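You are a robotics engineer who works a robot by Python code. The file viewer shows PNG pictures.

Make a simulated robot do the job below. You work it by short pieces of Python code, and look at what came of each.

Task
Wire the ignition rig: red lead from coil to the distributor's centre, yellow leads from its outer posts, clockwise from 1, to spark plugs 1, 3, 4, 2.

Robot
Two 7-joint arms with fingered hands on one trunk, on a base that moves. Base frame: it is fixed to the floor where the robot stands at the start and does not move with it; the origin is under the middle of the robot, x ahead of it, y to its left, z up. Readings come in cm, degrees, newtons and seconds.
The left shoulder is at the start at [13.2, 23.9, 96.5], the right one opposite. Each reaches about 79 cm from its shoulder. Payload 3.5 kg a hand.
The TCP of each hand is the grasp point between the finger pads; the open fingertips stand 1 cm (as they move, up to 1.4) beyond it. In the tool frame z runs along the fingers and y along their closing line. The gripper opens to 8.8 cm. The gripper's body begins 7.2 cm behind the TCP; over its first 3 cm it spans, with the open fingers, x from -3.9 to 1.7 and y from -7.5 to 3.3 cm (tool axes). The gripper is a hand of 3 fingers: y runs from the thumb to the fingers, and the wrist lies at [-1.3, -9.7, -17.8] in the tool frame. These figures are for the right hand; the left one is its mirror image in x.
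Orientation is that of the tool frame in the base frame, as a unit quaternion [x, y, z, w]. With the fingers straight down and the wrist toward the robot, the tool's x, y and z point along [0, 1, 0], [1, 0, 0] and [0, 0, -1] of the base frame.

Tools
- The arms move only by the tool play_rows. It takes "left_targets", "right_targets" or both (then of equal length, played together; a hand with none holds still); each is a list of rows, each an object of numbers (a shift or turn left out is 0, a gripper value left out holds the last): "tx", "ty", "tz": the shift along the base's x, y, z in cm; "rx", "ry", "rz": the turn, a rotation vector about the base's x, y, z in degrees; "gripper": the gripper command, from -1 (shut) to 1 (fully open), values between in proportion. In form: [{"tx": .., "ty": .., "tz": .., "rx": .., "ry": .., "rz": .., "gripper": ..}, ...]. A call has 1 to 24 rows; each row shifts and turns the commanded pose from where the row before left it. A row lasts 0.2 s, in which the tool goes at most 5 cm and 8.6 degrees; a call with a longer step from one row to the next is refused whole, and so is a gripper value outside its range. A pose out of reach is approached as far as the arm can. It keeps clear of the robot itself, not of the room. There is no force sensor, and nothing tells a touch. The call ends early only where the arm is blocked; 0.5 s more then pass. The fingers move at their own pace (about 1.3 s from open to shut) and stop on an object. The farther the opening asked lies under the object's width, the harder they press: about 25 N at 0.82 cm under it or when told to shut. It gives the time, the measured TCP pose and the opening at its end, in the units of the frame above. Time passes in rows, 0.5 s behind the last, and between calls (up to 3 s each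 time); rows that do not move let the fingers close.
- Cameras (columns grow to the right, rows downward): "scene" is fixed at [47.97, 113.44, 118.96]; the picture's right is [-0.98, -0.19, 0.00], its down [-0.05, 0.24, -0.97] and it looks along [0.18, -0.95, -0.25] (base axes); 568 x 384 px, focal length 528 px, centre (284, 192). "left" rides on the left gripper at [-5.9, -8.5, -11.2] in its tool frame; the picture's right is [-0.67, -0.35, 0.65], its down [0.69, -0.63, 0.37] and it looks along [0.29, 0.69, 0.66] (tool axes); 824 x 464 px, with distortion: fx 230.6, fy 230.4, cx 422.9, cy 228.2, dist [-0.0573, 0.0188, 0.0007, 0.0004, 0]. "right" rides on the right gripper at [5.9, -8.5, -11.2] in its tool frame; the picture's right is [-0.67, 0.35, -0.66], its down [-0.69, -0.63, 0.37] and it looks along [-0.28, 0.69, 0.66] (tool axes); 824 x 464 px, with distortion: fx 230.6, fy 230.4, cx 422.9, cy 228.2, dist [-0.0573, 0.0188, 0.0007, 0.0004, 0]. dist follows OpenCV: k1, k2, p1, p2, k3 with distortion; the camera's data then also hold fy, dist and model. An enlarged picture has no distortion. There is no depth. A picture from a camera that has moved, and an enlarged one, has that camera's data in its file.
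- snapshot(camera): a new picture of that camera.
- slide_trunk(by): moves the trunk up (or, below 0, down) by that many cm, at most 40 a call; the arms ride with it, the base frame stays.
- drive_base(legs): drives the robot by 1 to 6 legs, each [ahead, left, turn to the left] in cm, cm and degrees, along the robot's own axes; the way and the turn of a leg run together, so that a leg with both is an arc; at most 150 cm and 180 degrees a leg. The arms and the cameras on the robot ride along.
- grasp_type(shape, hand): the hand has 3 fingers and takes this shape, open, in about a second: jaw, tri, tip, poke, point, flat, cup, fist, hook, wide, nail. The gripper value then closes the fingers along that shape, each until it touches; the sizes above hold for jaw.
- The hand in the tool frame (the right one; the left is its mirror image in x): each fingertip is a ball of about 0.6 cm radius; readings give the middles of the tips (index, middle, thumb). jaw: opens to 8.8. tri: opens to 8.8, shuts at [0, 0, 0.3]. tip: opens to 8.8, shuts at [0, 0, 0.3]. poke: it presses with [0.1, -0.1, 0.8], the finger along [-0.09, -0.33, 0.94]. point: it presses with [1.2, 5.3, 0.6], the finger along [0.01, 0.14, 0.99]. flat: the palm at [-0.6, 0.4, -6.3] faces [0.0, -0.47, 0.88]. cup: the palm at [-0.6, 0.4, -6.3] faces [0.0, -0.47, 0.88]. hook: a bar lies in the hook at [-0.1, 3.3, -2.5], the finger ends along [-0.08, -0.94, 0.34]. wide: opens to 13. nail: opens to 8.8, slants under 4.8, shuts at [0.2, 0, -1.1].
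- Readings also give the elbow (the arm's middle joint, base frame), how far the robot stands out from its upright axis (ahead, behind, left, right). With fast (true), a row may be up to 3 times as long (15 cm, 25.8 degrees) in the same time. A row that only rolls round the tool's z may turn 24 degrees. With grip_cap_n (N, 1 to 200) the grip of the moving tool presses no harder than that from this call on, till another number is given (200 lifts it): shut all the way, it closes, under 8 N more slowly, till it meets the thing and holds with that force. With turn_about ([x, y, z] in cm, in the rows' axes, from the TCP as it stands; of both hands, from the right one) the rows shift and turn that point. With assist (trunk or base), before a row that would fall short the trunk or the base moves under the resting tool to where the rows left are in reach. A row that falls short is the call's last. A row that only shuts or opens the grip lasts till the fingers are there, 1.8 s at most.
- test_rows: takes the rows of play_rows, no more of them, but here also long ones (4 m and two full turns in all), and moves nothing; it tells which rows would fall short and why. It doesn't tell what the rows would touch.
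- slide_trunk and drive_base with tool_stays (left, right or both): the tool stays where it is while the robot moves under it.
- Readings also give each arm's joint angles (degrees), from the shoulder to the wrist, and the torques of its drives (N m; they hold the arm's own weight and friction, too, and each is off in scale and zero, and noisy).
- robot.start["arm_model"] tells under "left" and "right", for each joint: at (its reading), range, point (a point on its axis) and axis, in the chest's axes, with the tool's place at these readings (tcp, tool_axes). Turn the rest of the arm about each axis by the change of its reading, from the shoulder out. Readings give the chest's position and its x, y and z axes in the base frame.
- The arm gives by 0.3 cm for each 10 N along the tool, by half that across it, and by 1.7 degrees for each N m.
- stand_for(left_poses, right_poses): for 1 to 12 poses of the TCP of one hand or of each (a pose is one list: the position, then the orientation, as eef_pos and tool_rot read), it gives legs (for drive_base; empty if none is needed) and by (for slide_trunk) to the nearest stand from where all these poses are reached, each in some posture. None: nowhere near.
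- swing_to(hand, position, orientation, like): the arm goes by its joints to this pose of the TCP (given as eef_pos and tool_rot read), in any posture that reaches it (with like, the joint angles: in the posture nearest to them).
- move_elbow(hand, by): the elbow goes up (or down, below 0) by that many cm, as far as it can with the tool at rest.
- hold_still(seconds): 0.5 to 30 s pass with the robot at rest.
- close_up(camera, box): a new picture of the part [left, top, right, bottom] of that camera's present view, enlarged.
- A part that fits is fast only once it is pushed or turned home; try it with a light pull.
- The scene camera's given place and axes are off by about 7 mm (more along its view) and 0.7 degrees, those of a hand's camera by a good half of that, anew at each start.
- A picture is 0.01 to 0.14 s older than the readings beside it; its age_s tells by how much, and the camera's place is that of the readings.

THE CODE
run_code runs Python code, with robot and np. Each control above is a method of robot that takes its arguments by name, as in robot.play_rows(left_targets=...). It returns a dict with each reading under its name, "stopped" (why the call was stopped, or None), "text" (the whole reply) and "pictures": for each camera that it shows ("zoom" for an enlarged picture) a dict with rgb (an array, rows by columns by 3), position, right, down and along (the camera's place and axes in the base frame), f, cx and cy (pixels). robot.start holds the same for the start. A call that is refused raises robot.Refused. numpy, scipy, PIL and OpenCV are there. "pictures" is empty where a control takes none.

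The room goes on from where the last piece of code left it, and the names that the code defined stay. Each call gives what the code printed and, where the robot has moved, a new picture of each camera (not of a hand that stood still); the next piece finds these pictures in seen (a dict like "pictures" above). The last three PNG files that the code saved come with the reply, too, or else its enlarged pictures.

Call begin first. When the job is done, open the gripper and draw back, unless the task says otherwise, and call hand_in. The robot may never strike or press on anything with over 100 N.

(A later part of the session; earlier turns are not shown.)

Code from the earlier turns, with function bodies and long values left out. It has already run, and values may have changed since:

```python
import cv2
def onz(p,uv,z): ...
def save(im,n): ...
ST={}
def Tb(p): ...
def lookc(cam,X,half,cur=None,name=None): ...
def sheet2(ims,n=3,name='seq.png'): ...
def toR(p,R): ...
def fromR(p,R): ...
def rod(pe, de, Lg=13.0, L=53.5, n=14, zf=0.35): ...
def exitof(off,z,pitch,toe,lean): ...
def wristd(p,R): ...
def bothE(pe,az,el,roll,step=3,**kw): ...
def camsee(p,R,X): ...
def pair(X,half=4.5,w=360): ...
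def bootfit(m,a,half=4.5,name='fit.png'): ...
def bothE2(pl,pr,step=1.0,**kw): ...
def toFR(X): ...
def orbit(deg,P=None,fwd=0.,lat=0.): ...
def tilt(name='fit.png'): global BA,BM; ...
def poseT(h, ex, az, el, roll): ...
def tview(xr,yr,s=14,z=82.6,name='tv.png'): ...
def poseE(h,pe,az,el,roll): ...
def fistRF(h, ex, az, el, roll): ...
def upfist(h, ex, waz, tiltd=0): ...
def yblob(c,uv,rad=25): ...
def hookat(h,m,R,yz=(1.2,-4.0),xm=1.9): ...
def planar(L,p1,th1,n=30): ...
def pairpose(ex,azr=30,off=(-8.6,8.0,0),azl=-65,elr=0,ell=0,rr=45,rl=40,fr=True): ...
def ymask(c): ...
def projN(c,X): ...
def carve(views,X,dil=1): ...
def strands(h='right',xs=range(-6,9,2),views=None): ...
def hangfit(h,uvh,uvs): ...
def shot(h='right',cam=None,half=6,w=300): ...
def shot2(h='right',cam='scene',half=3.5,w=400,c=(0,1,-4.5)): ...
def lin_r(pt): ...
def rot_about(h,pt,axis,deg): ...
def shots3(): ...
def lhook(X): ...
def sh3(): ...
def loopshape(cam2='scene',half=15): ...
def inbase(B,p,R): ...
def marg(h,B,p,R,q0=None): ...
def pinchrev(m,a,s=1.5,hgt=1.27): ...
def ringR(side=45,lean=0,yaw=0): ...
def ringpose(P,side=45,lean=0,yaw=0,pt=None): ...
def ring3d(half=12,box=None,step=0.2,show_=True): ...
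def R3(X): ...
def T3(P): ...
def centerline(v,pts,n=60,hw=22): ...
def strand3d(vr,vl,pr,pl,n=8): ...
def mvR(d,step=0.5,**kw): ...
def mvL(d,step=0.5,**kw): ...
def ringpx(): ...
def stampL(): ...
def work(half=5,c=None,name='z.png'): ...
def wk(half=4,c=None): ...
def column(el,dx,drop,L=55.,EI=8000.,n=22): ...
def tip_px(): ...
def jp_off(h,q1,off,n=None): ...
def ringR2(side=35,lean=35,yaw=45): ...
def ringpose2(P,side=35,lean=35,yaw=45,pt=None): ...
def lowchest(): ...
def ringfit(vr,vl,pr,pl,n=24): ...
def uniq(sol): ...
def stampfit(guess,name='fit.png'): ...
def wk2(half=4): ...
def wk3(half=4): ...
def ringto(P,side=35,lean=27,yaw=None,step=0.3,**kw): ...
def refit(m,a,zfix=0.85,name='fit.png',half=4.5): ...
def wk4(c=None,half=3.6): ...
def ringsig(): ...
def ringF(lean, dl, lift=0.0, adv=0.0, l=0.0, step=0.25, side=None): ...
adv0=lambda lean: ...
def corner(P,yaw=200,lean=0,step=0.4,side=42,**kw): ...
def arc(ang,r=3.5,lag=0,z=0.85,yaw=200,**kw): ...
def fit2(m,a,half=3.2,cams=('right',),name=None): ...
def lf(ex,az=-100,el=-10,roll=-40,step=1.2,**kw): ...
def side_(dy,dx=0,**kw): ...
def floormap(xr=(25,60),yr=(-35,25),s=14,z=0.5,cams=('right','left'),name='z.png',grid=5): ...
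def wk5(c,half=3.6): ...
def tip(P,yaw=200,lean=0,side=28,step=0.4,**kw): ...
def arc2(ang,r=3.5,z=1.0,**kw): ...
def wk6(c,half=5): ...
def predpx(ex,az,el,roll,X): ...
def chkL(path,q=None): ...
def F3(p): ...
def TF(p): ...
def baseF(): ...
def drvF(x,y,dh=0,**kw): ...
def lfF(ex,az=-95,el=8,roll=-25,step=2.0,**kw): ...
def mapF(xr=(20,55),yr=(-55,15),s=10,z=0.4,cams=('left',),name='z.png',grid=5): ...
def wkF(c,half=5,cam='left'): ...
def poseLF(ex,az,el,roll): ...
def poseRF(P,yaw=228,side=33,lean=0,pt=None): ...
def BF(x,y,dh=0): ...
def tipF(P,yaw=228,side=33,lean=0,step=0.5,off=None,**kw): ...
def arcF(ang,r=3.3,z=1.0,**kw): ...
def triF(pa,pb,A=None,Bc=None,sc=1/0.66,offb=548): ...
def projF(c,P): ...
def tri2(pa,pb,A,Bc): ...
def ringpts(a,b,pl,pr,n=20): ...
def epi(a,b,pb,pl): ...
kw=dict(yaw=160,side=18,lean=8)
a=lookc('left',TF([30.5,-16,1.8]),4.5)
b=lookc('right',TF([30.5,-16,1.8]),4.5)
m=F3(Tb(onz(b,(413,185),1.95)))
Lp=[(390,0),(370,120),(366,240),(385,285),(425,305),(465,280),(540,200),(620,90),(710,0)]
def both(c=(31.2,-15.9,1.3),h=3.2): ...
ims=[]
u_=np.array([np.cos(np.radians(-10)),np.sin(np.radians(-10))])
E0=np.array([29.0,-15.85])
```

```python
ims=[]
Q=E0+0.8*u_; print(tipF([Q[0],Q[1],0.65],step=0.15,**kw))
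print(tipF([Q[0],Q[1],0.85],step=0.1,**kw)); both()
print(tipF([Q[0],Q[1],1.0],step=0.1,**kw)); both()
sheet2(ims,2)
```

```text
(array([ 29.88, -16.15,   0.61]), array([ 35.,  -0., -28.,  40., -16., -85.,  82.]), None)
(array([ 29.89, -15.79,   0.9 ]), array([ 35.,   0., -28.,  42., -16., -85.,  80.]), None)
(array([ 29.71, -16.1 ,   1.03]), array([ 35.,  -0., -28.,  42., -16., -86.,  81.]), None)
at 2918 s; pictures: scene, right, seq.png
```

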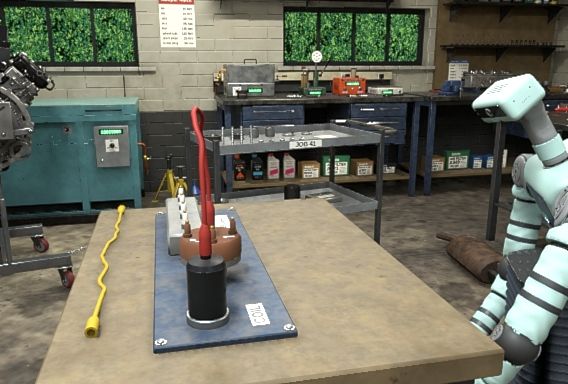

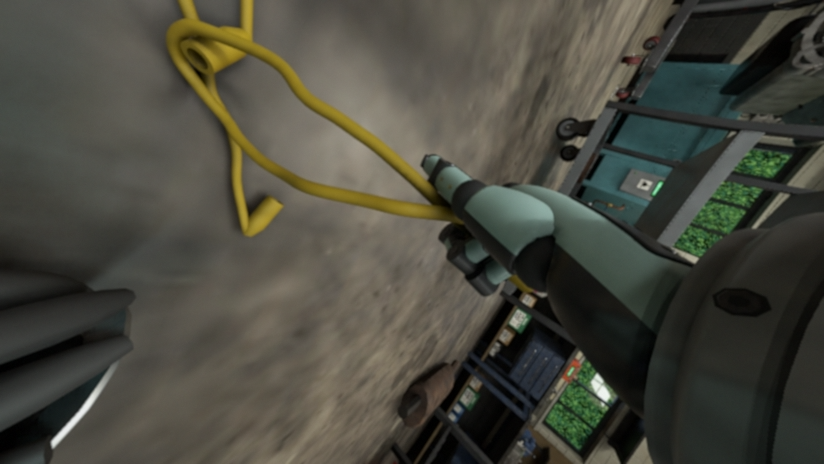

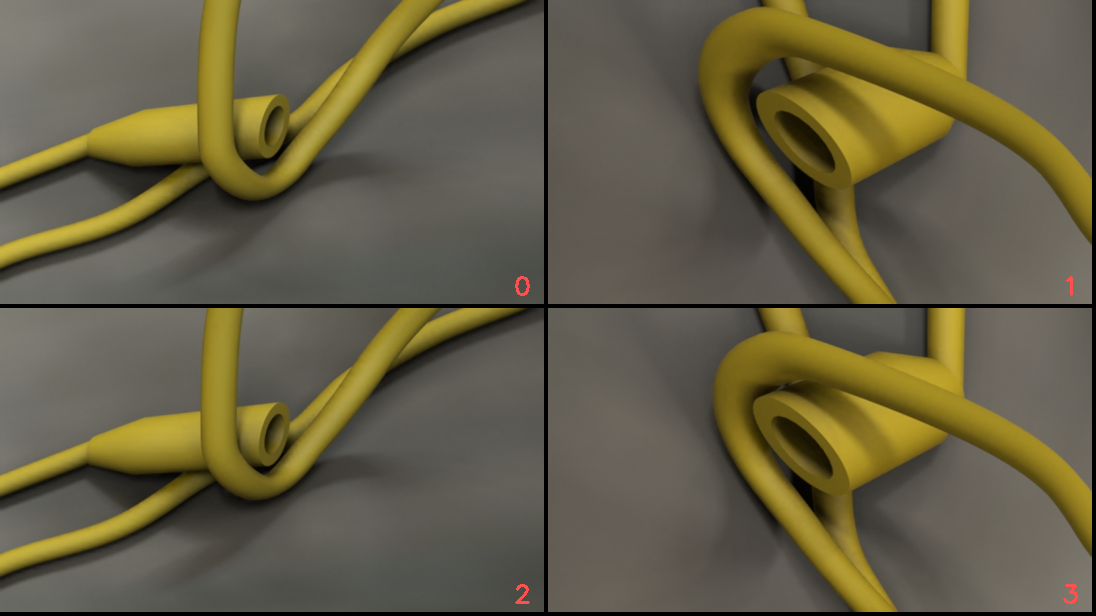

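```python
ims=[]
for k in (1.4,2.0):
    Q=E0+k*u_; print(tipF([Q[0],Q[1],0.92],step=0.12,**kw)); both()
sheet2(ims,2)
```

```text
(array([ 30.45, -16.15,   1.  ]), array([ 36.,  -0., -27.,  40., -16., -86.,  81.]), None)
(array([ 30.84, -16.26,   0.86]), array([ 37.,  -0., -28.,  38., -16., -84.,  80.]), None)
at 2921 s; pictures: scene, right, seq.png
```

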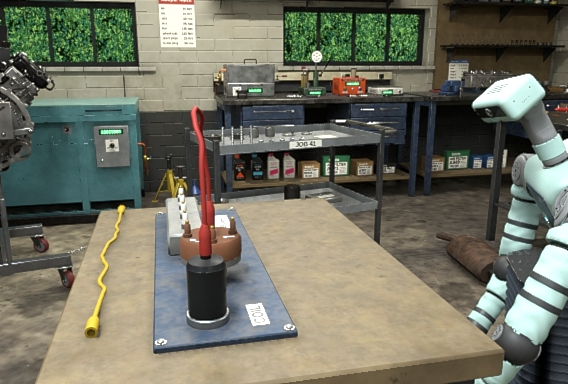

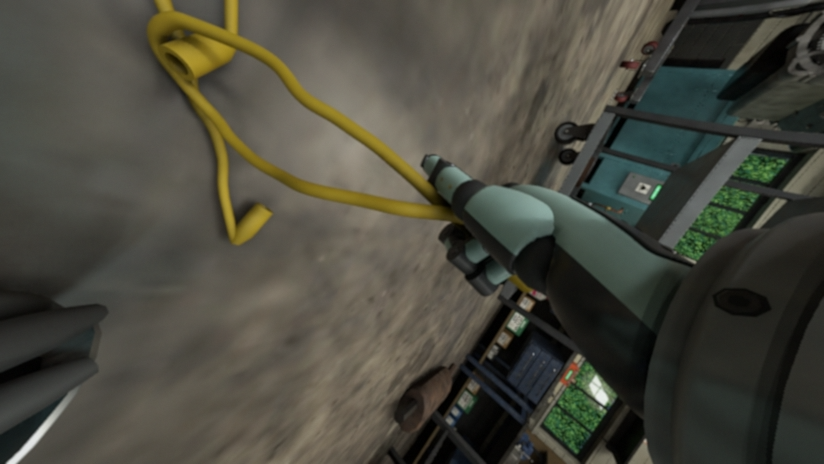

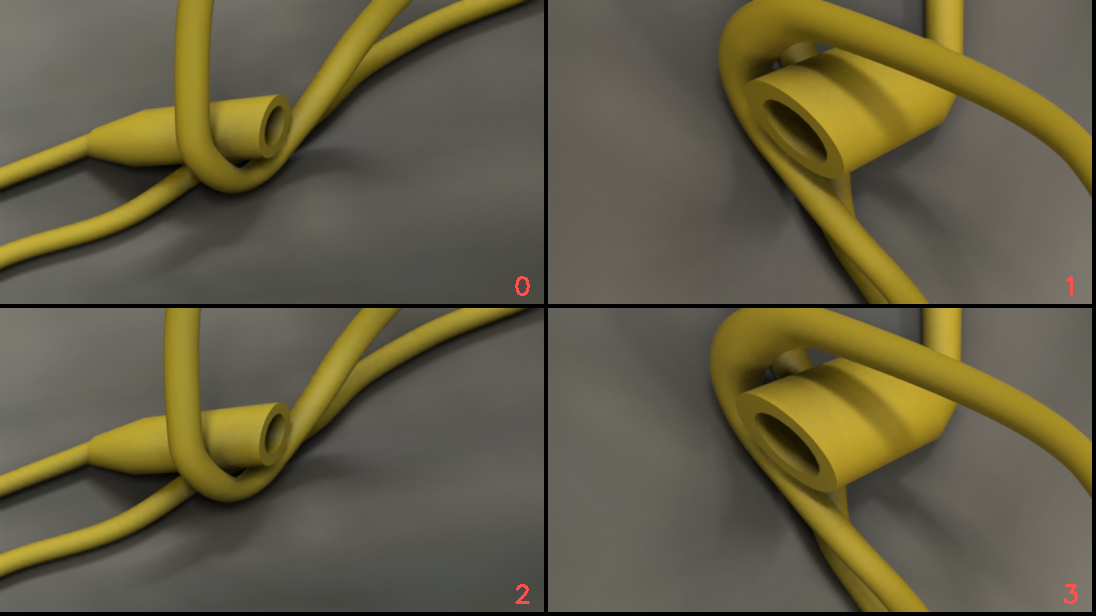

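```python
ims=[]
kw=dict(yaw=172,side=18,lean=8)
Q=E0+2.9*u_+[0,-0.3]; print(tipF([Q[0],Q[1],0.95],step=0.12,**kw)); both()
Q=E0+3.4*u_+[0,-0.3]; print(tipF([Q[0],Q[1],1.25],step=0.1,**kw)); both()
sheet2(ims,2)
```

```text
(array([ 32.05, -16.29,   0.82]), array([ 39.,   2., -33.,  38., -18., -78.,  74.]), None)
(array([ 32.34, -16.65,   1.42]), array([ 38.,   2., -32.,  41., -17., -80.,  71.]), None)
at 2929 s; pictures: scene, right, seq.png
```

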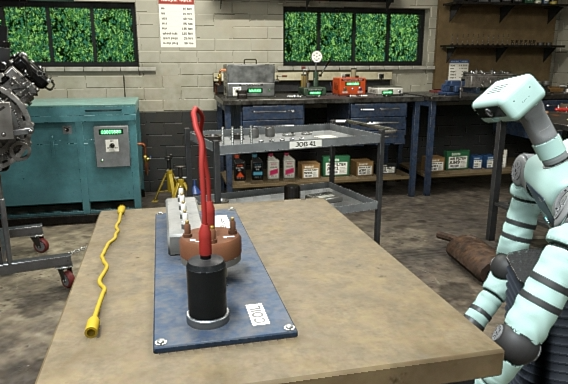

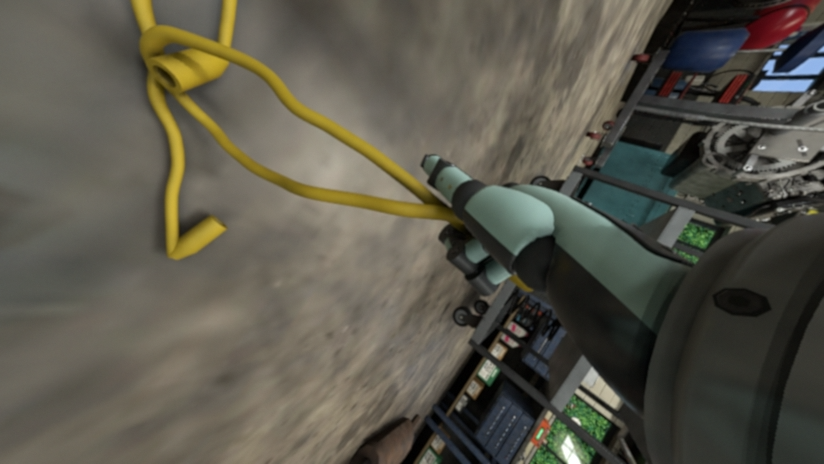

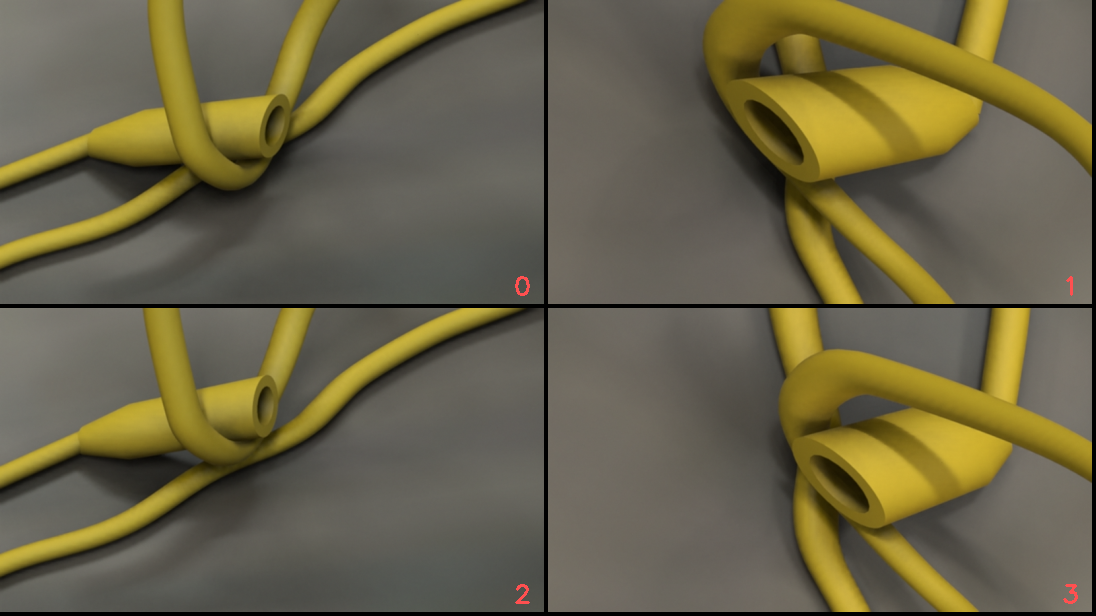

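```python
nk=np.array([35.45,-16.5])
def freeF(Pxy,z,yaw,side=18,lean=8,step=0.12,on=-0.73,om=-0.63):
    n=np.array([np.cos(np.radians(yaw)),np.sin(np.radians(yaw))]); m=np.array([-n[1],n[0]])
    Q=np.array(Pxy)-on*n-om*m; r=tipF([Q[0],Q[1],z],yaw=yaw,side=side,lean=lean,step=step,off=0); print(np.round(r[0][:2]+on*n+om*m,2),round(r[0][2],2),r[1],r[2])
def pol(th,r): return nk+r*np.array([np.cos(np.radians(th)),np.sin(np.radians(th))])
ims=[]
for th in (190,206):
    freeF(pol(th,2.5),1.3,th-10); both((33,-16.8,1.3),3.5)
sheet2(ims,2)
```

```text
[ 32.82 -17.06] 1.13 [ 38.   5. -36.  42. -20. -76.  68.] None
[ 33.34 -17.58] 1.5 [ 39.   9. -46.  45. -20. -68.  59.] None
at 2937 s; pictures: scene, right, seq.png
```

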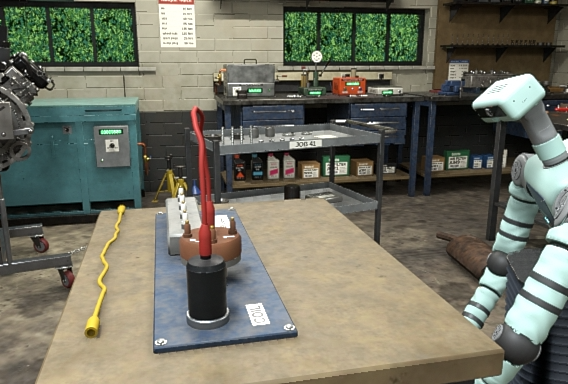

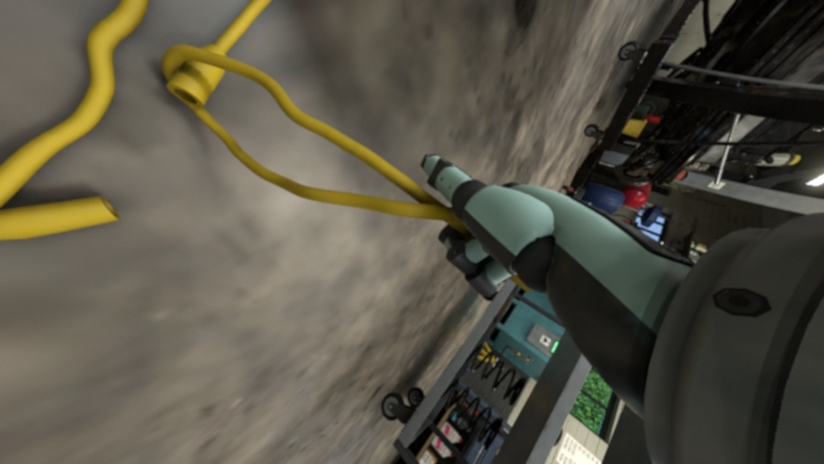

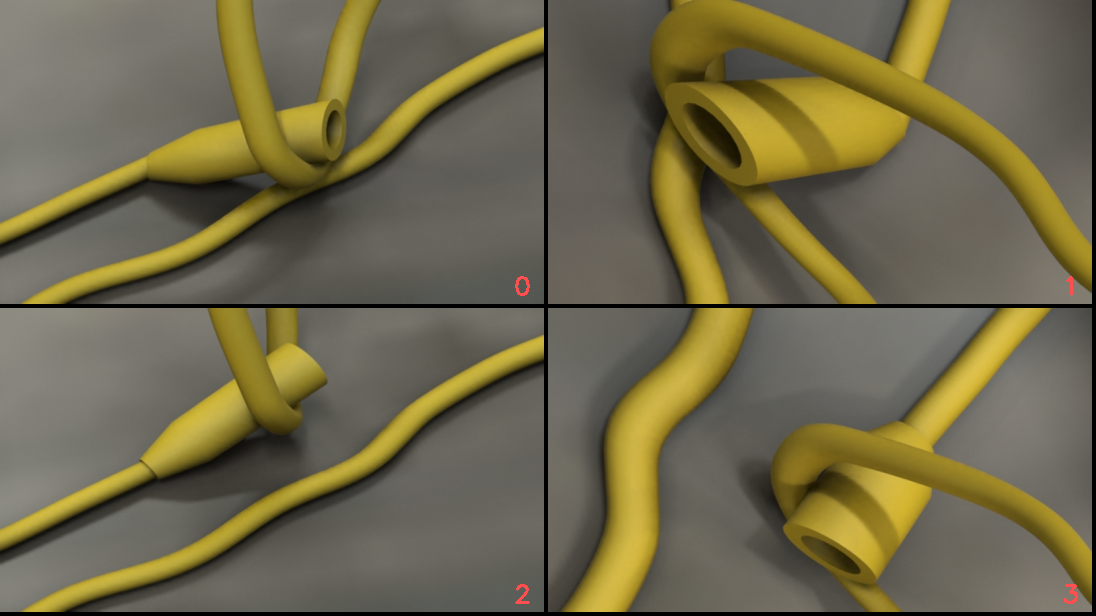

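```python
ims=[]
freeF(pol(216,2.3),1.1,208); both((34.5,-17.5,1.3),3.5)
freeF(pol(218,1.3),1.05,213); both((34.5,-17.5,1.3),3.5)
freeF(pol(220,0.3),1.05,215); both((34.5,-17.5,1.3),3.5)
sheet2(ims,2)
```

```text
[ 33.84 -17.73] 1.03 [ 41.  11. -52.  44. -24. -61.  54.] None
[ 34.24 -17.29] 1.1 [ 43.  10. -54.  42. -25. -58.  52.] None
[ 35.12 -16.96] 0.89 [ 45.  10. -55.  39. -26. -55.  51.] None
at 2948 s; pictures: scene, right, seq.png
```

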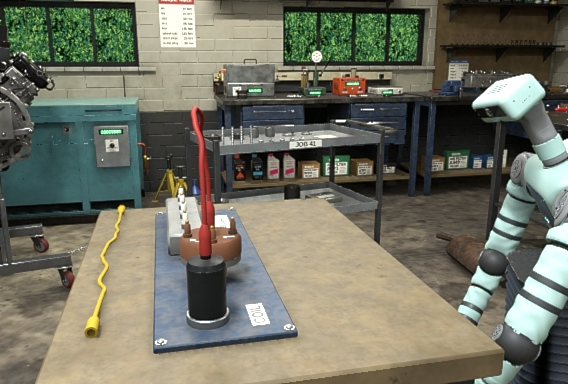

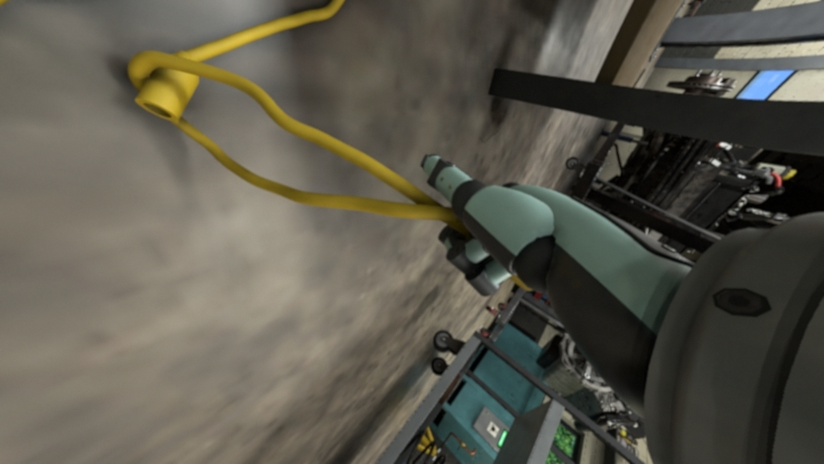

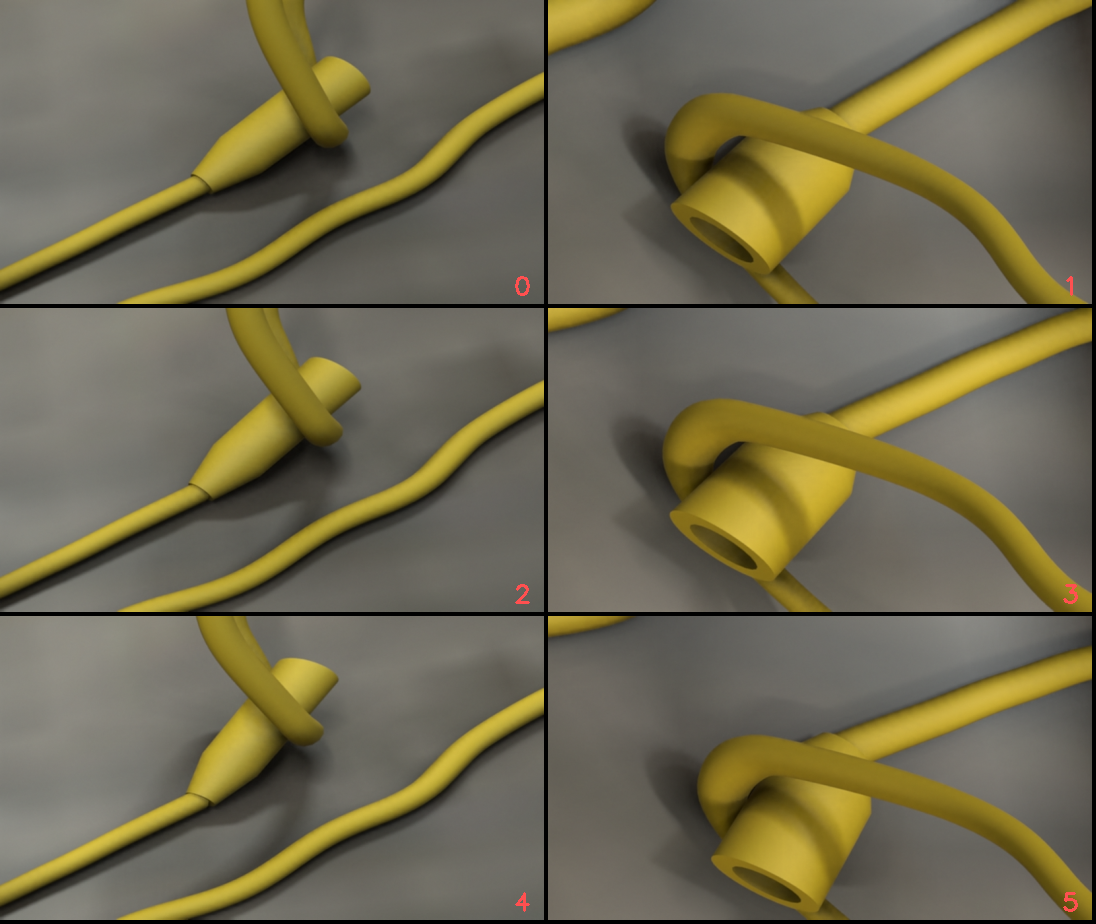

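```python
ims=[]
td=np.array([np.cos(np.radians(43)),np.sin(np.radians(43))]); tn=np.array([-td[1],td[0]])
freeF(nk-0.3*td+0.4*tn,0.6,215); both((34.5,-17.5,1.3),3.5)
freeF(nk-0.3*td+0.4*tn,0.25,215); both((34.5,-17.5,1.3),3.5)
sheet2(ims,2)
```

```text
[ 35.12 -16.33] 0.7 [ 46.   8. -55.  35. -27. -55.  53.] None
[ 34.97 -16.52] 0.28 [ 46.   7. -56.  33. -28. -53.  54.] None
at 2951 s; pictures: scene, right, seq.png
```

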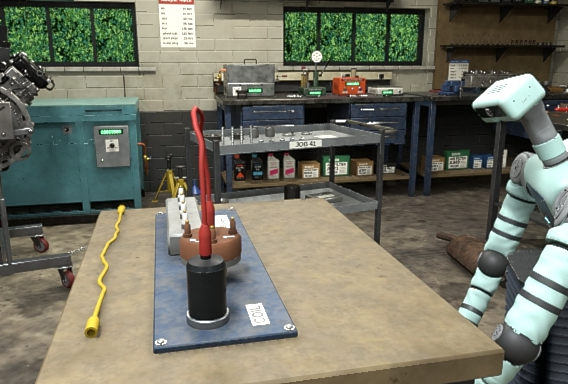

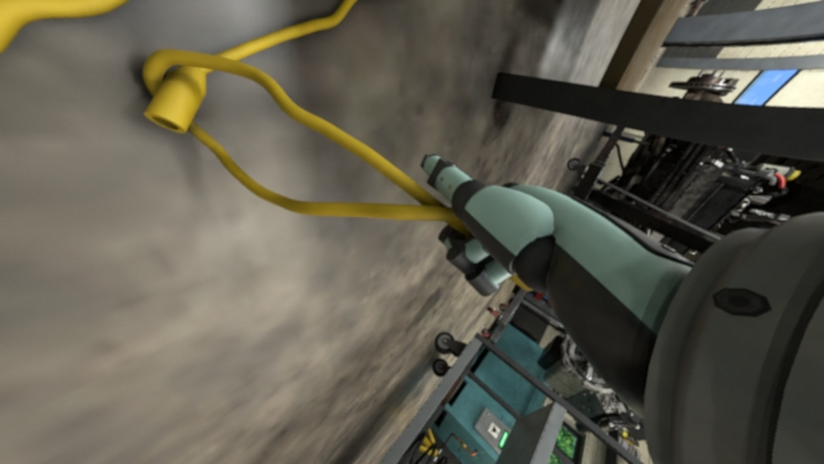

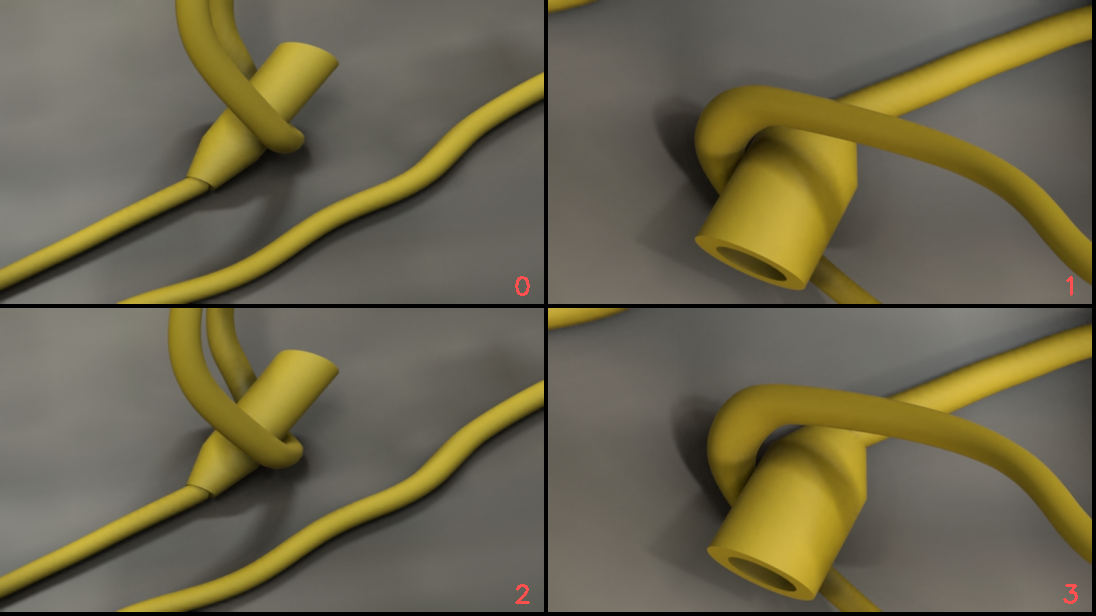

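```python
a=lookc('left',TF([34.2,-17.8,1.5]),3.0); b=lookc('right',TF([34.2,-17.8,1.5]),3.0)
save(np.vstack([a['rgb'],b['rgb']]),'z1.png')
print('camL',F3(Tb(np.array(a['position']))),'camR',F3(Tb(np.array(b['position']))))
```

```text
camL [33.42  9.12 30.01] camR [ 31.76 -16.75  23.17]
at 2951 s; pictures: z1.png
```

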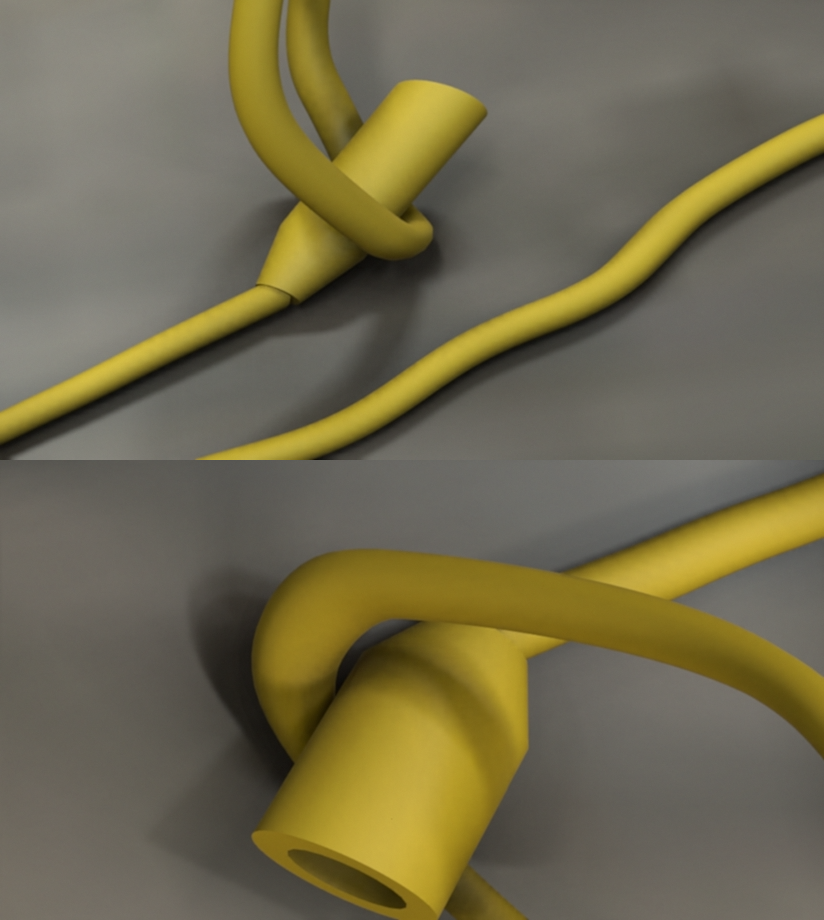

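```python
m=tri2((445,103),(347,418),a,b); n_=tri2((278,292),(492,172),a,b); print(m,n_)
v=m[0]-n_[0]; print('len',np.linalg.norm(v),'tilt',np.degrees(np.arcsin(v[2]/np.linalg.norm(v))),'head',np.degrees(np.arctan2(v[1],v[0]))%360)
Lp=[(255,0),(255,90),(290,170),(345,215),(395,242),(415,228)]
for pb in [(560,145),(450,128),(370,122),(310,155),(293,205),(305,255)]: print(pb,epi(a,b,pb,Lp))
print('R arm',epi(a,b,(480,440),[(308,0),(312,70),(345,135),(400,210)]))
```

```text
(array([ 34.35, -20.36,   2.35]), array([0.06, 0.06])) (array([ 35.55, -16.65,   0.73]), array([0.04, 0.04]))
len 4.222380844973603 tilt 22.561184406321505 head 252.07619217852783
(560, 145) (array([ 35.5 , -16.03,   4.25]), array([0., 0.]), array([314.29, 189.87]))
(450, 128) (array([ 34.77, -16.4 ,   3.21]), array([0.01, 0.01]), array([352.35, 218.97]))
(370, 122) (array([ 34.22, -16.74,   2.49]), array([0., 0.]), array([382.96, 235.5 ]))
(310, 155) (array([ 33.87, -17.41,   1.91]), array([0., 0.]), array([408.22, 232.75]))
(293, 205) (array([ 33.85, -18.1 ,   1.24]), array([0., 0.]), array([410.93, 230.85]))
(305, 255) (array([ 34.1 , -18.73,   0.27]), array([0., 0.]), array([391.7 , 240.22]))
R arm (array([ 35.77, -20.25,   1.65]), array([0., 0.]), array([342. , 129.1]))
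at 2951 s; pictures: none, as the robot has not moved
```

```python
nk=np.array([35.55,-16.6])
def state(show=True,c=(34.2,-17.5,1.5),h=3.2):
    global a,b
    a=lookc('left',TF(c),h); b=lookc('right',TF(c),h)
    for v in (a,b): ims.append(cv2.resize(v['rgb'],None,fx=0.66,fy=0.66,interpolation=cv2.INTER_AREA))
ims=[]
freeF([34.0,-16.5],0.4,215); state()
freeF([33.4,-16.4],0.6,215); state()
sheet2(ims,2)
```

```text
[ 33.86 -16.27] 0.46 [ 44.   8. -55.  37. -28. -55.  53.] None
[ 33.57 -16.56] 0.47 [ 43.   9. -55.  39. -28. -56.  54.] None
at 2954 s; pictures: scene, right, seq.png
```

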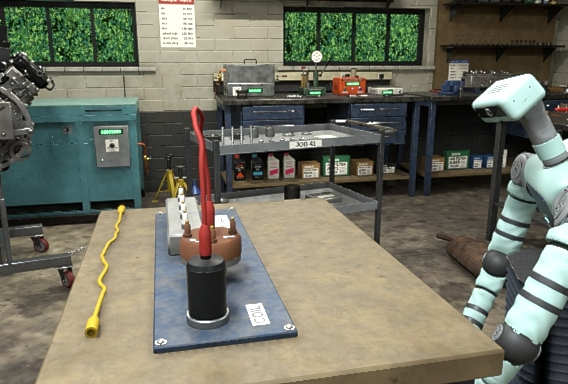

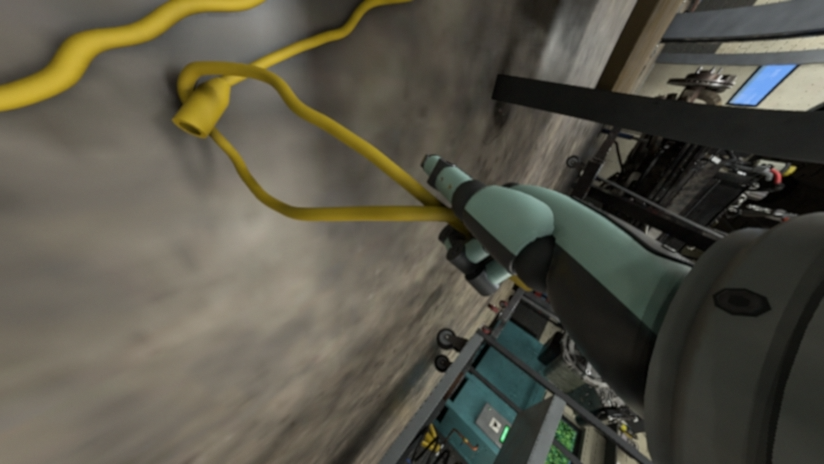

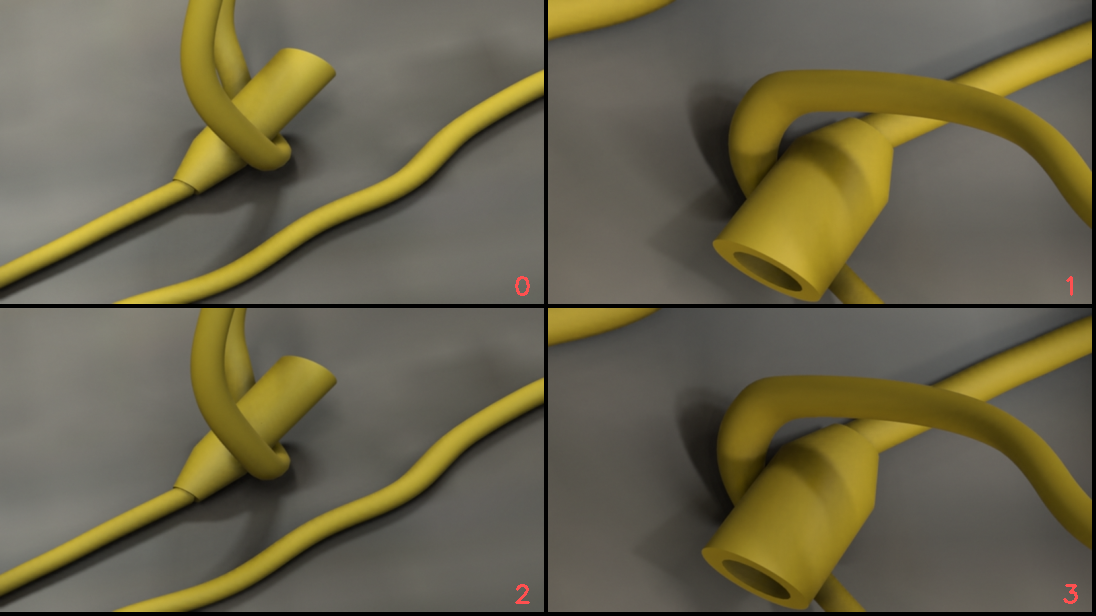

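```python
ims=[]
freeF([33.9,-16.7],0.8,215,step=0.08); state()
freeF([33.9,-16.7],1.0,215,step=0.08); state()
sheet2(ims,2)
```

```text
[ 34.02 -16.56] 0.74 [ 43.   9. -55.  40. -27. -56.  52.] None
[ 33.65 -16.82] 1.15 [ 42.  10. -54.  43. -26. -57.  50.] None
at 2957 s; pictures: scene, right, seq.png
```

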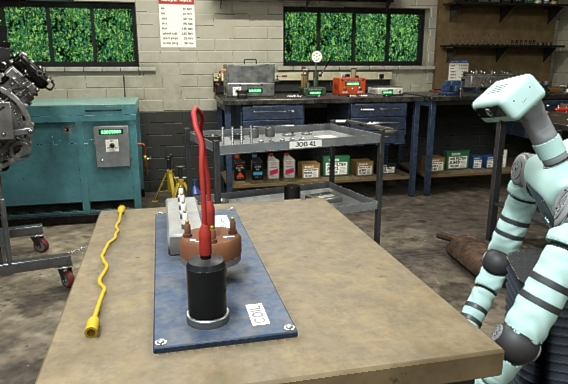

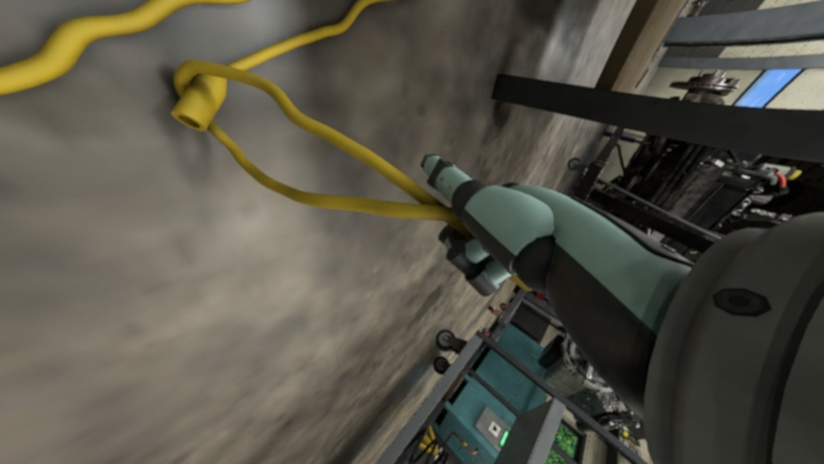

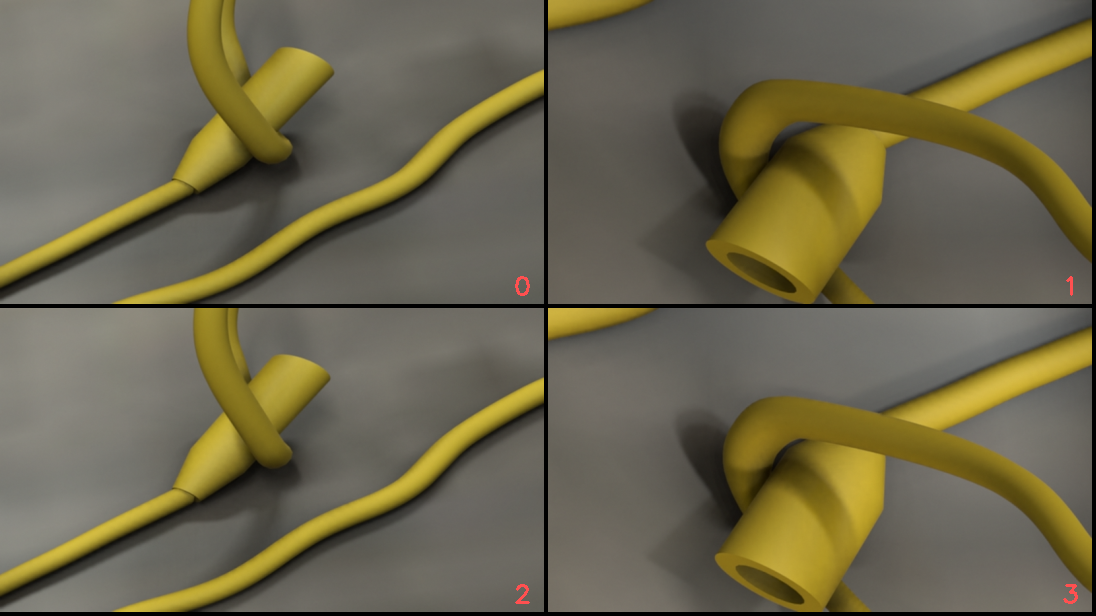

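```python
ims=[]
freeF([33.6,-16.7],1.3,215,step=0.08); state()
freeF([33.4,-16.7],1.55,215,step=0.08); state()
sheet2(ims,2)
```

```text
[ 33.58 -16.57] 1.28 [ 42.  10. -54.  44. -26. -58.  51.] None
[ 33.43 -16.81] 1.49 [ 41.  11. -54.  46. -26. -59.  50.] None
at 2960 s; pictures: scene, right, seq.png
```

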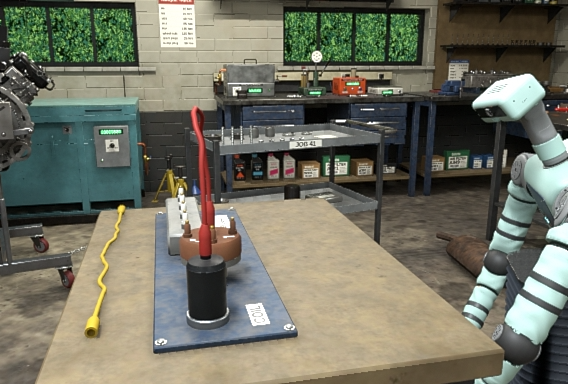

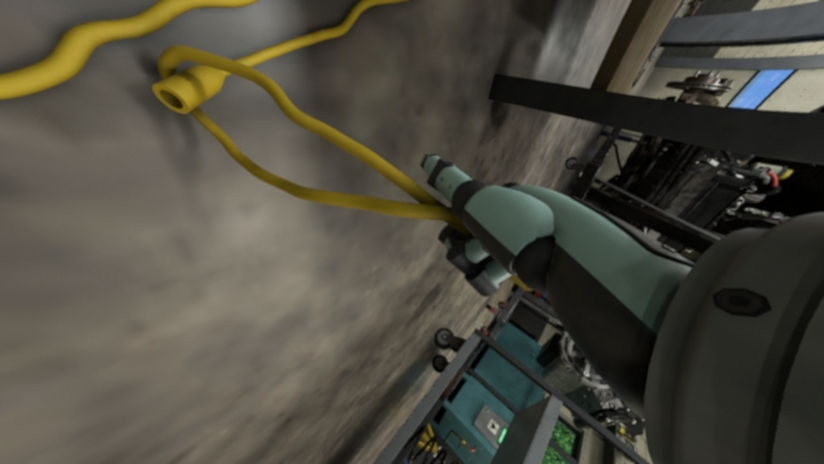

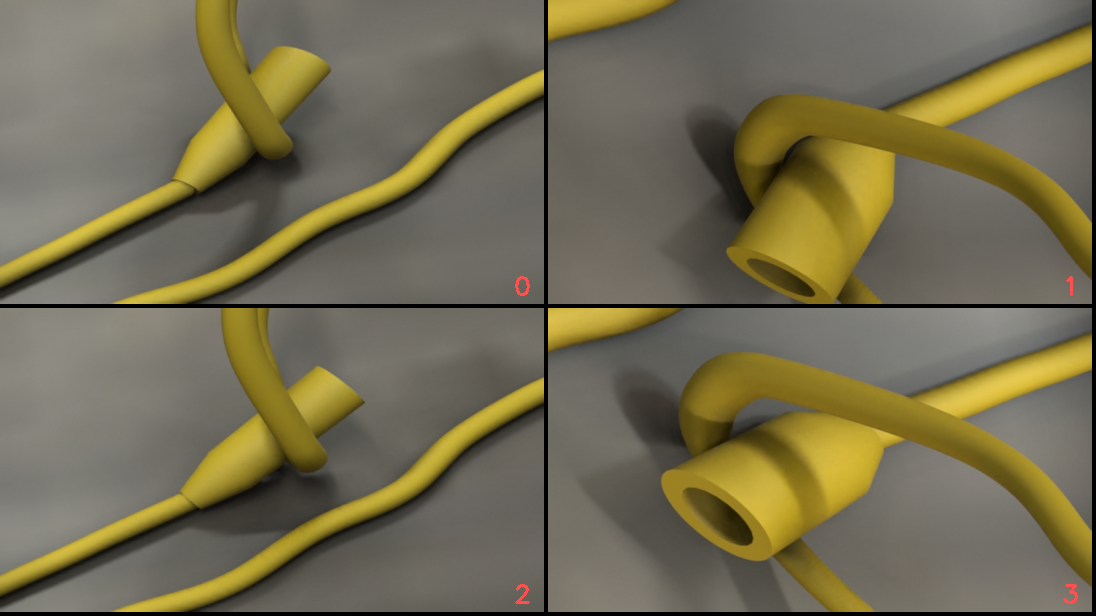

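```python
ims=[]
G=np.array([33.4,-16.7])
freeF(G+0.8*td,1.3,217,step=0.1); state()
freeF(G+1.6*td,1.15,219,step=0.1); state()
sheet2(ims,2)
```

```text
[ 33.99 -16.23] 1.14 [ 43.   9. -55.  42. -26. -57.  50.] None
[ 34.62 -15.56] 1.12 [ 44.   9. -56.  40. -27. -55.  49.] None
at 2966 s; pictures: scene, right, seq.png
```

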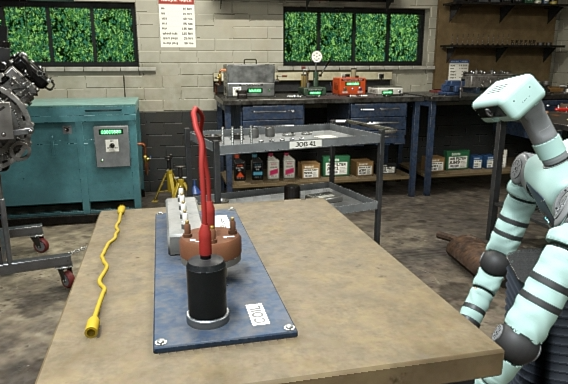

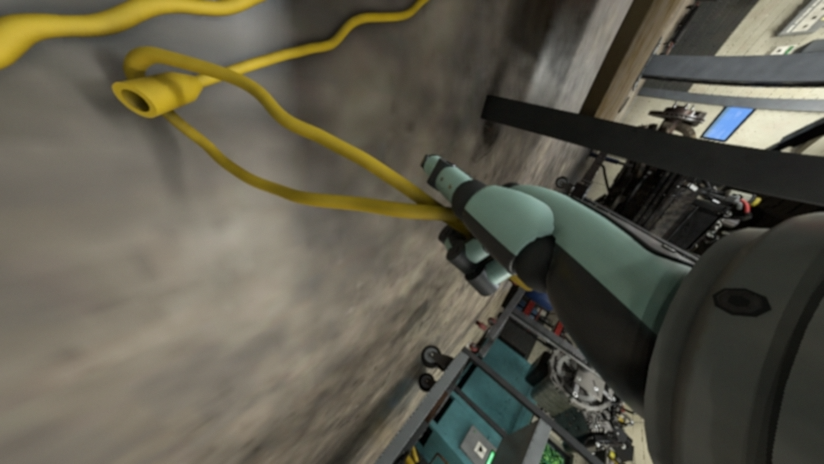

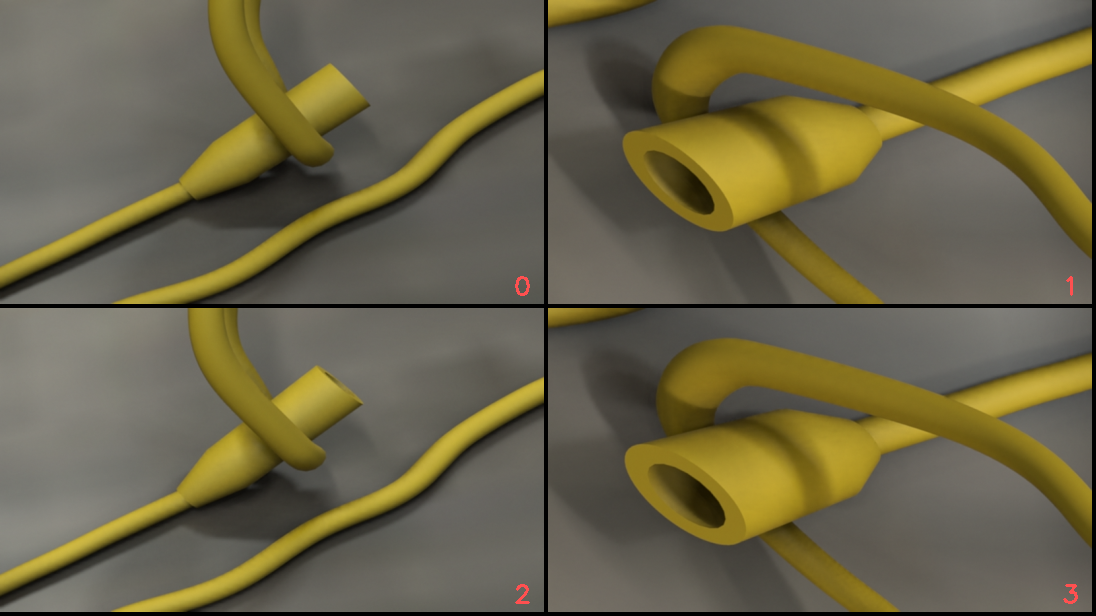

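```python
ims=[]
freeF(G+1.7*td-0.3*tn,0.75,221,step=0.08); state()
freeF(G+2.5*td-0.3*tn,0.55,221,step=0.1); state()
sheet2(ims,2)
```

```text
[ 34.82 -15.82] 0.92 [ 46.   8. -57.  37. -28. -52.  49.] None
[ 35.38 -15.28] 0.48 [ 48.   6. -58.  31. -31. -50.  52.] None
at 2971 s; pictures: scene, right, seq.png
```

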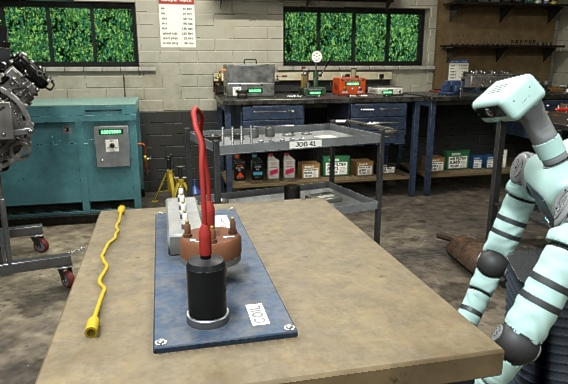

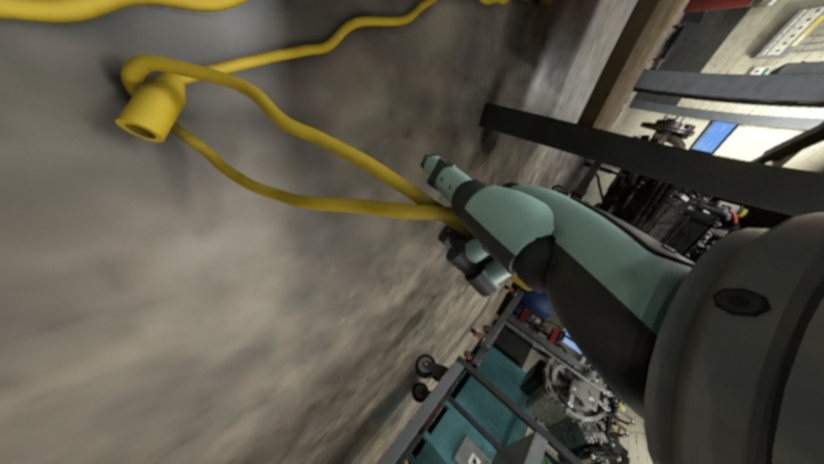

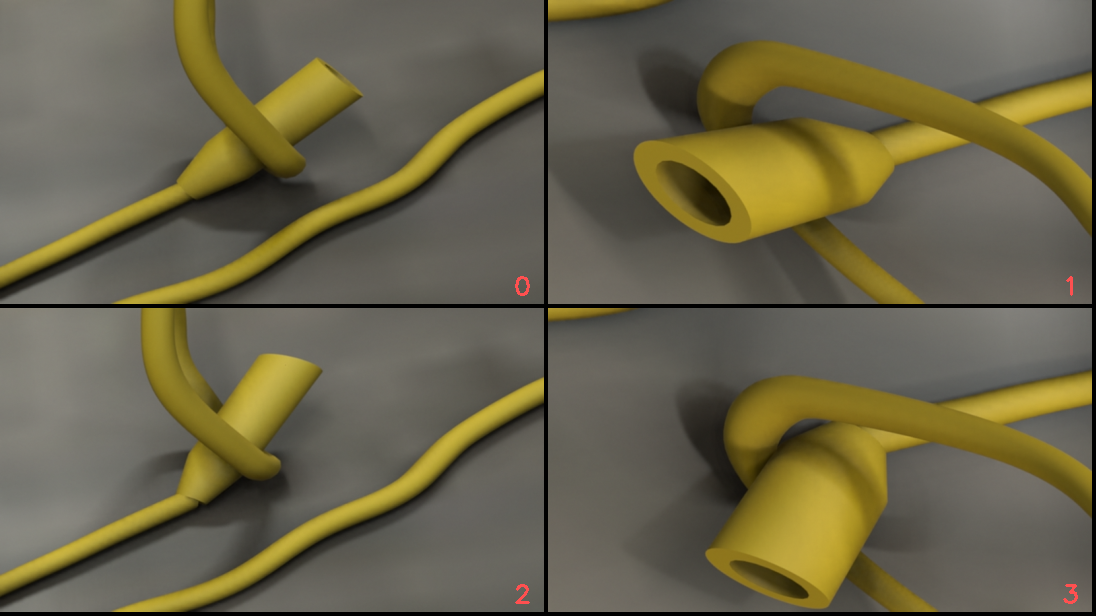

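```python
q0=ST['right_joint angles']
for bs in [(-4.2,-4.7,0),(0,-2,0),(2,2,10),(3,4,15)]:
  print(bs)
  for adv,side,lean in [(0,5,20),(3,5,20),(0,5,32),(3,5,32),(2,5,42)]:
    Q=np.array([34.5,-17.7])+adv*td
    p,R=poseRF([Q[0],Q[1],0.3],222,side,lean); print('  ',adv,side,lean,'tcp',F3(p).round(),'cam',F3(p+R@np.array([5.9,-8.5,-11.2])).round(),'wr',F3(p+R@np.array([-1.3,-9.7,-17.8])).round(),marg('right',BF(*bs),p,R,q0=q0))
```

```text
(-4.2, -4.7, 0)
   0 5 20 tcp [ 44. -16.  18.] cam [ 31. -11.  23.] wr [33. -6. 31.] ([51, -3, -57, 25, -27, -67, 43], np.float64(4.9), 20)
   3 5 20 tcp [ 47. -14.  18.] cam [33. -8. 23.] wr [35. -4. 31.] ([53, -2, -58, 29, -23, -68, 39], np.float64(6.1), 21)
   0 5 32 tcp [ 47. -14.  15.] cam [34. -7. 22.] wr [38. -2. 29.] ([57, -3, -58, 24, -13, -73, 30], np.float64(10.5), 20)
   3 5 32 tcp [ 49. -12.  15.] cam [37. -5. 22.] wr [40.  0. 29.] ([59, -4, -57, 24, -11, -75, 29], np.float64(12.4), 19)
   2 5 42 tcp [ 50. -11.  13.] cam [39. -4. 20.] wr [43.  3. 26.] ([61, -4, -57, 23, -5, -80, 22], np.float64(17.1), 19)
(0, -2, 0)
   0 5 20 tcp [ 44. -16.  18.] cam [ 31. -11.  23.] wr [33. -6. 31.] ([52, -12, -60, 3, -36, -59, 56], np.float64(2.1), 1)
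   3 5 20 tcp [ 47. -14.  18.] cam [33. -8. 23.] wr [35. -4. 31.] ([49, -4, -57, 23, -30, -67, 45], np.float64(3.9), 19)
   0 5 32 tcp [ 47. -14.  15.] cam [34. -7. 22.] wr [38. -2. 29.] ([52, -3, -59, 24, -15, -73, 33], np.float64(7.7), 20)
   3 5 32 tcp [ 49. -12.  15.] cam [37. -5. 22.] wr [40.  0. 29.] ([55, -4, -59, 24, -13, -74, 32], np.float64(9.4), 19)
   2 5 42 tcp [ 50. -11.  13.] cam [39. -4. 20.] wr [43.  3. 26.] ([57, -4, -58, 23, -6, -79, 24], np.float64(14.1), 19)
(2, 2, 10)
   0 5 20 tcp [ 44. -16.  18.] cam [ 31. -11.  23.] wr [33. -6. 31.] ([34, 9, -53, 40, -31, -70, 51], np.float64(0.0), 32)
   3 5 20 tcp [ 47. -14.  18.] cam [33. -8. 23.] wr [35. -4. 31.] ([40, 6, -55, 32, -29, -69, 52], np.float64(0.0), 29)
   0 5 32 tcp [ 47. -14.  15.] cam [34. -7. 22.] wr [38. -2. 29.] ([52, -5, -61, 3, -19, -59, 45], np.float64(2.8), 1)
   3 5 32 tcp [ 49. -12.  15.] cam [37. -5. 22.] wr [40.  0. 29.] ([49, 3, -58, 24, -12, -70, 38], np.float64(4.3), 22)
   2 5 42 tcp [ 50. -11.  13.] cam [39. -4. 20.] wr [43.  3. 26.] ([52, 3, -58, 23, -4, -74, 29], np.float64(8.8), 21)
(3, 4, 15)
   0 5 20 tcp [ 44. -16.  18.] cam [ 31. -11.  23.] wr [33. -6. 31.] ([27, 14, -48, 47, -33, -71, 52], np.float64(0.0), 37)
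   3 5 20 tcp [ 47. -14.  18.] cam [33. -8. 23.] wr [35. -4. 31.] ([32, 12, -49, 43, -30, -70, 51], np.float64(0.0), 35)
   0 5 32 tcp [ 47. -14.  15.] cam [34. -7. 22.] wr [38. -2. 29.] ([44, 3, -54, 17, -21, -63, 46], np.float64(0.7), 15)
   3 5 32 tcp [ 49. -12.  15.] cam [37. -5. 22.] wr [40.  0. 29.] ([49, 0, -59, 10, -16, -61, 45], np.float64(1.6), 8)
   2 5 42 tcp [ 50. -11.  13.] cam [39. -4. 20.] wr [43.  3. 26.] ([48, 10, -65, 30, 4, -72, 32], np.float64(5.4), 28)
at 2971 s; pictures: none, as the robot has not moved
```

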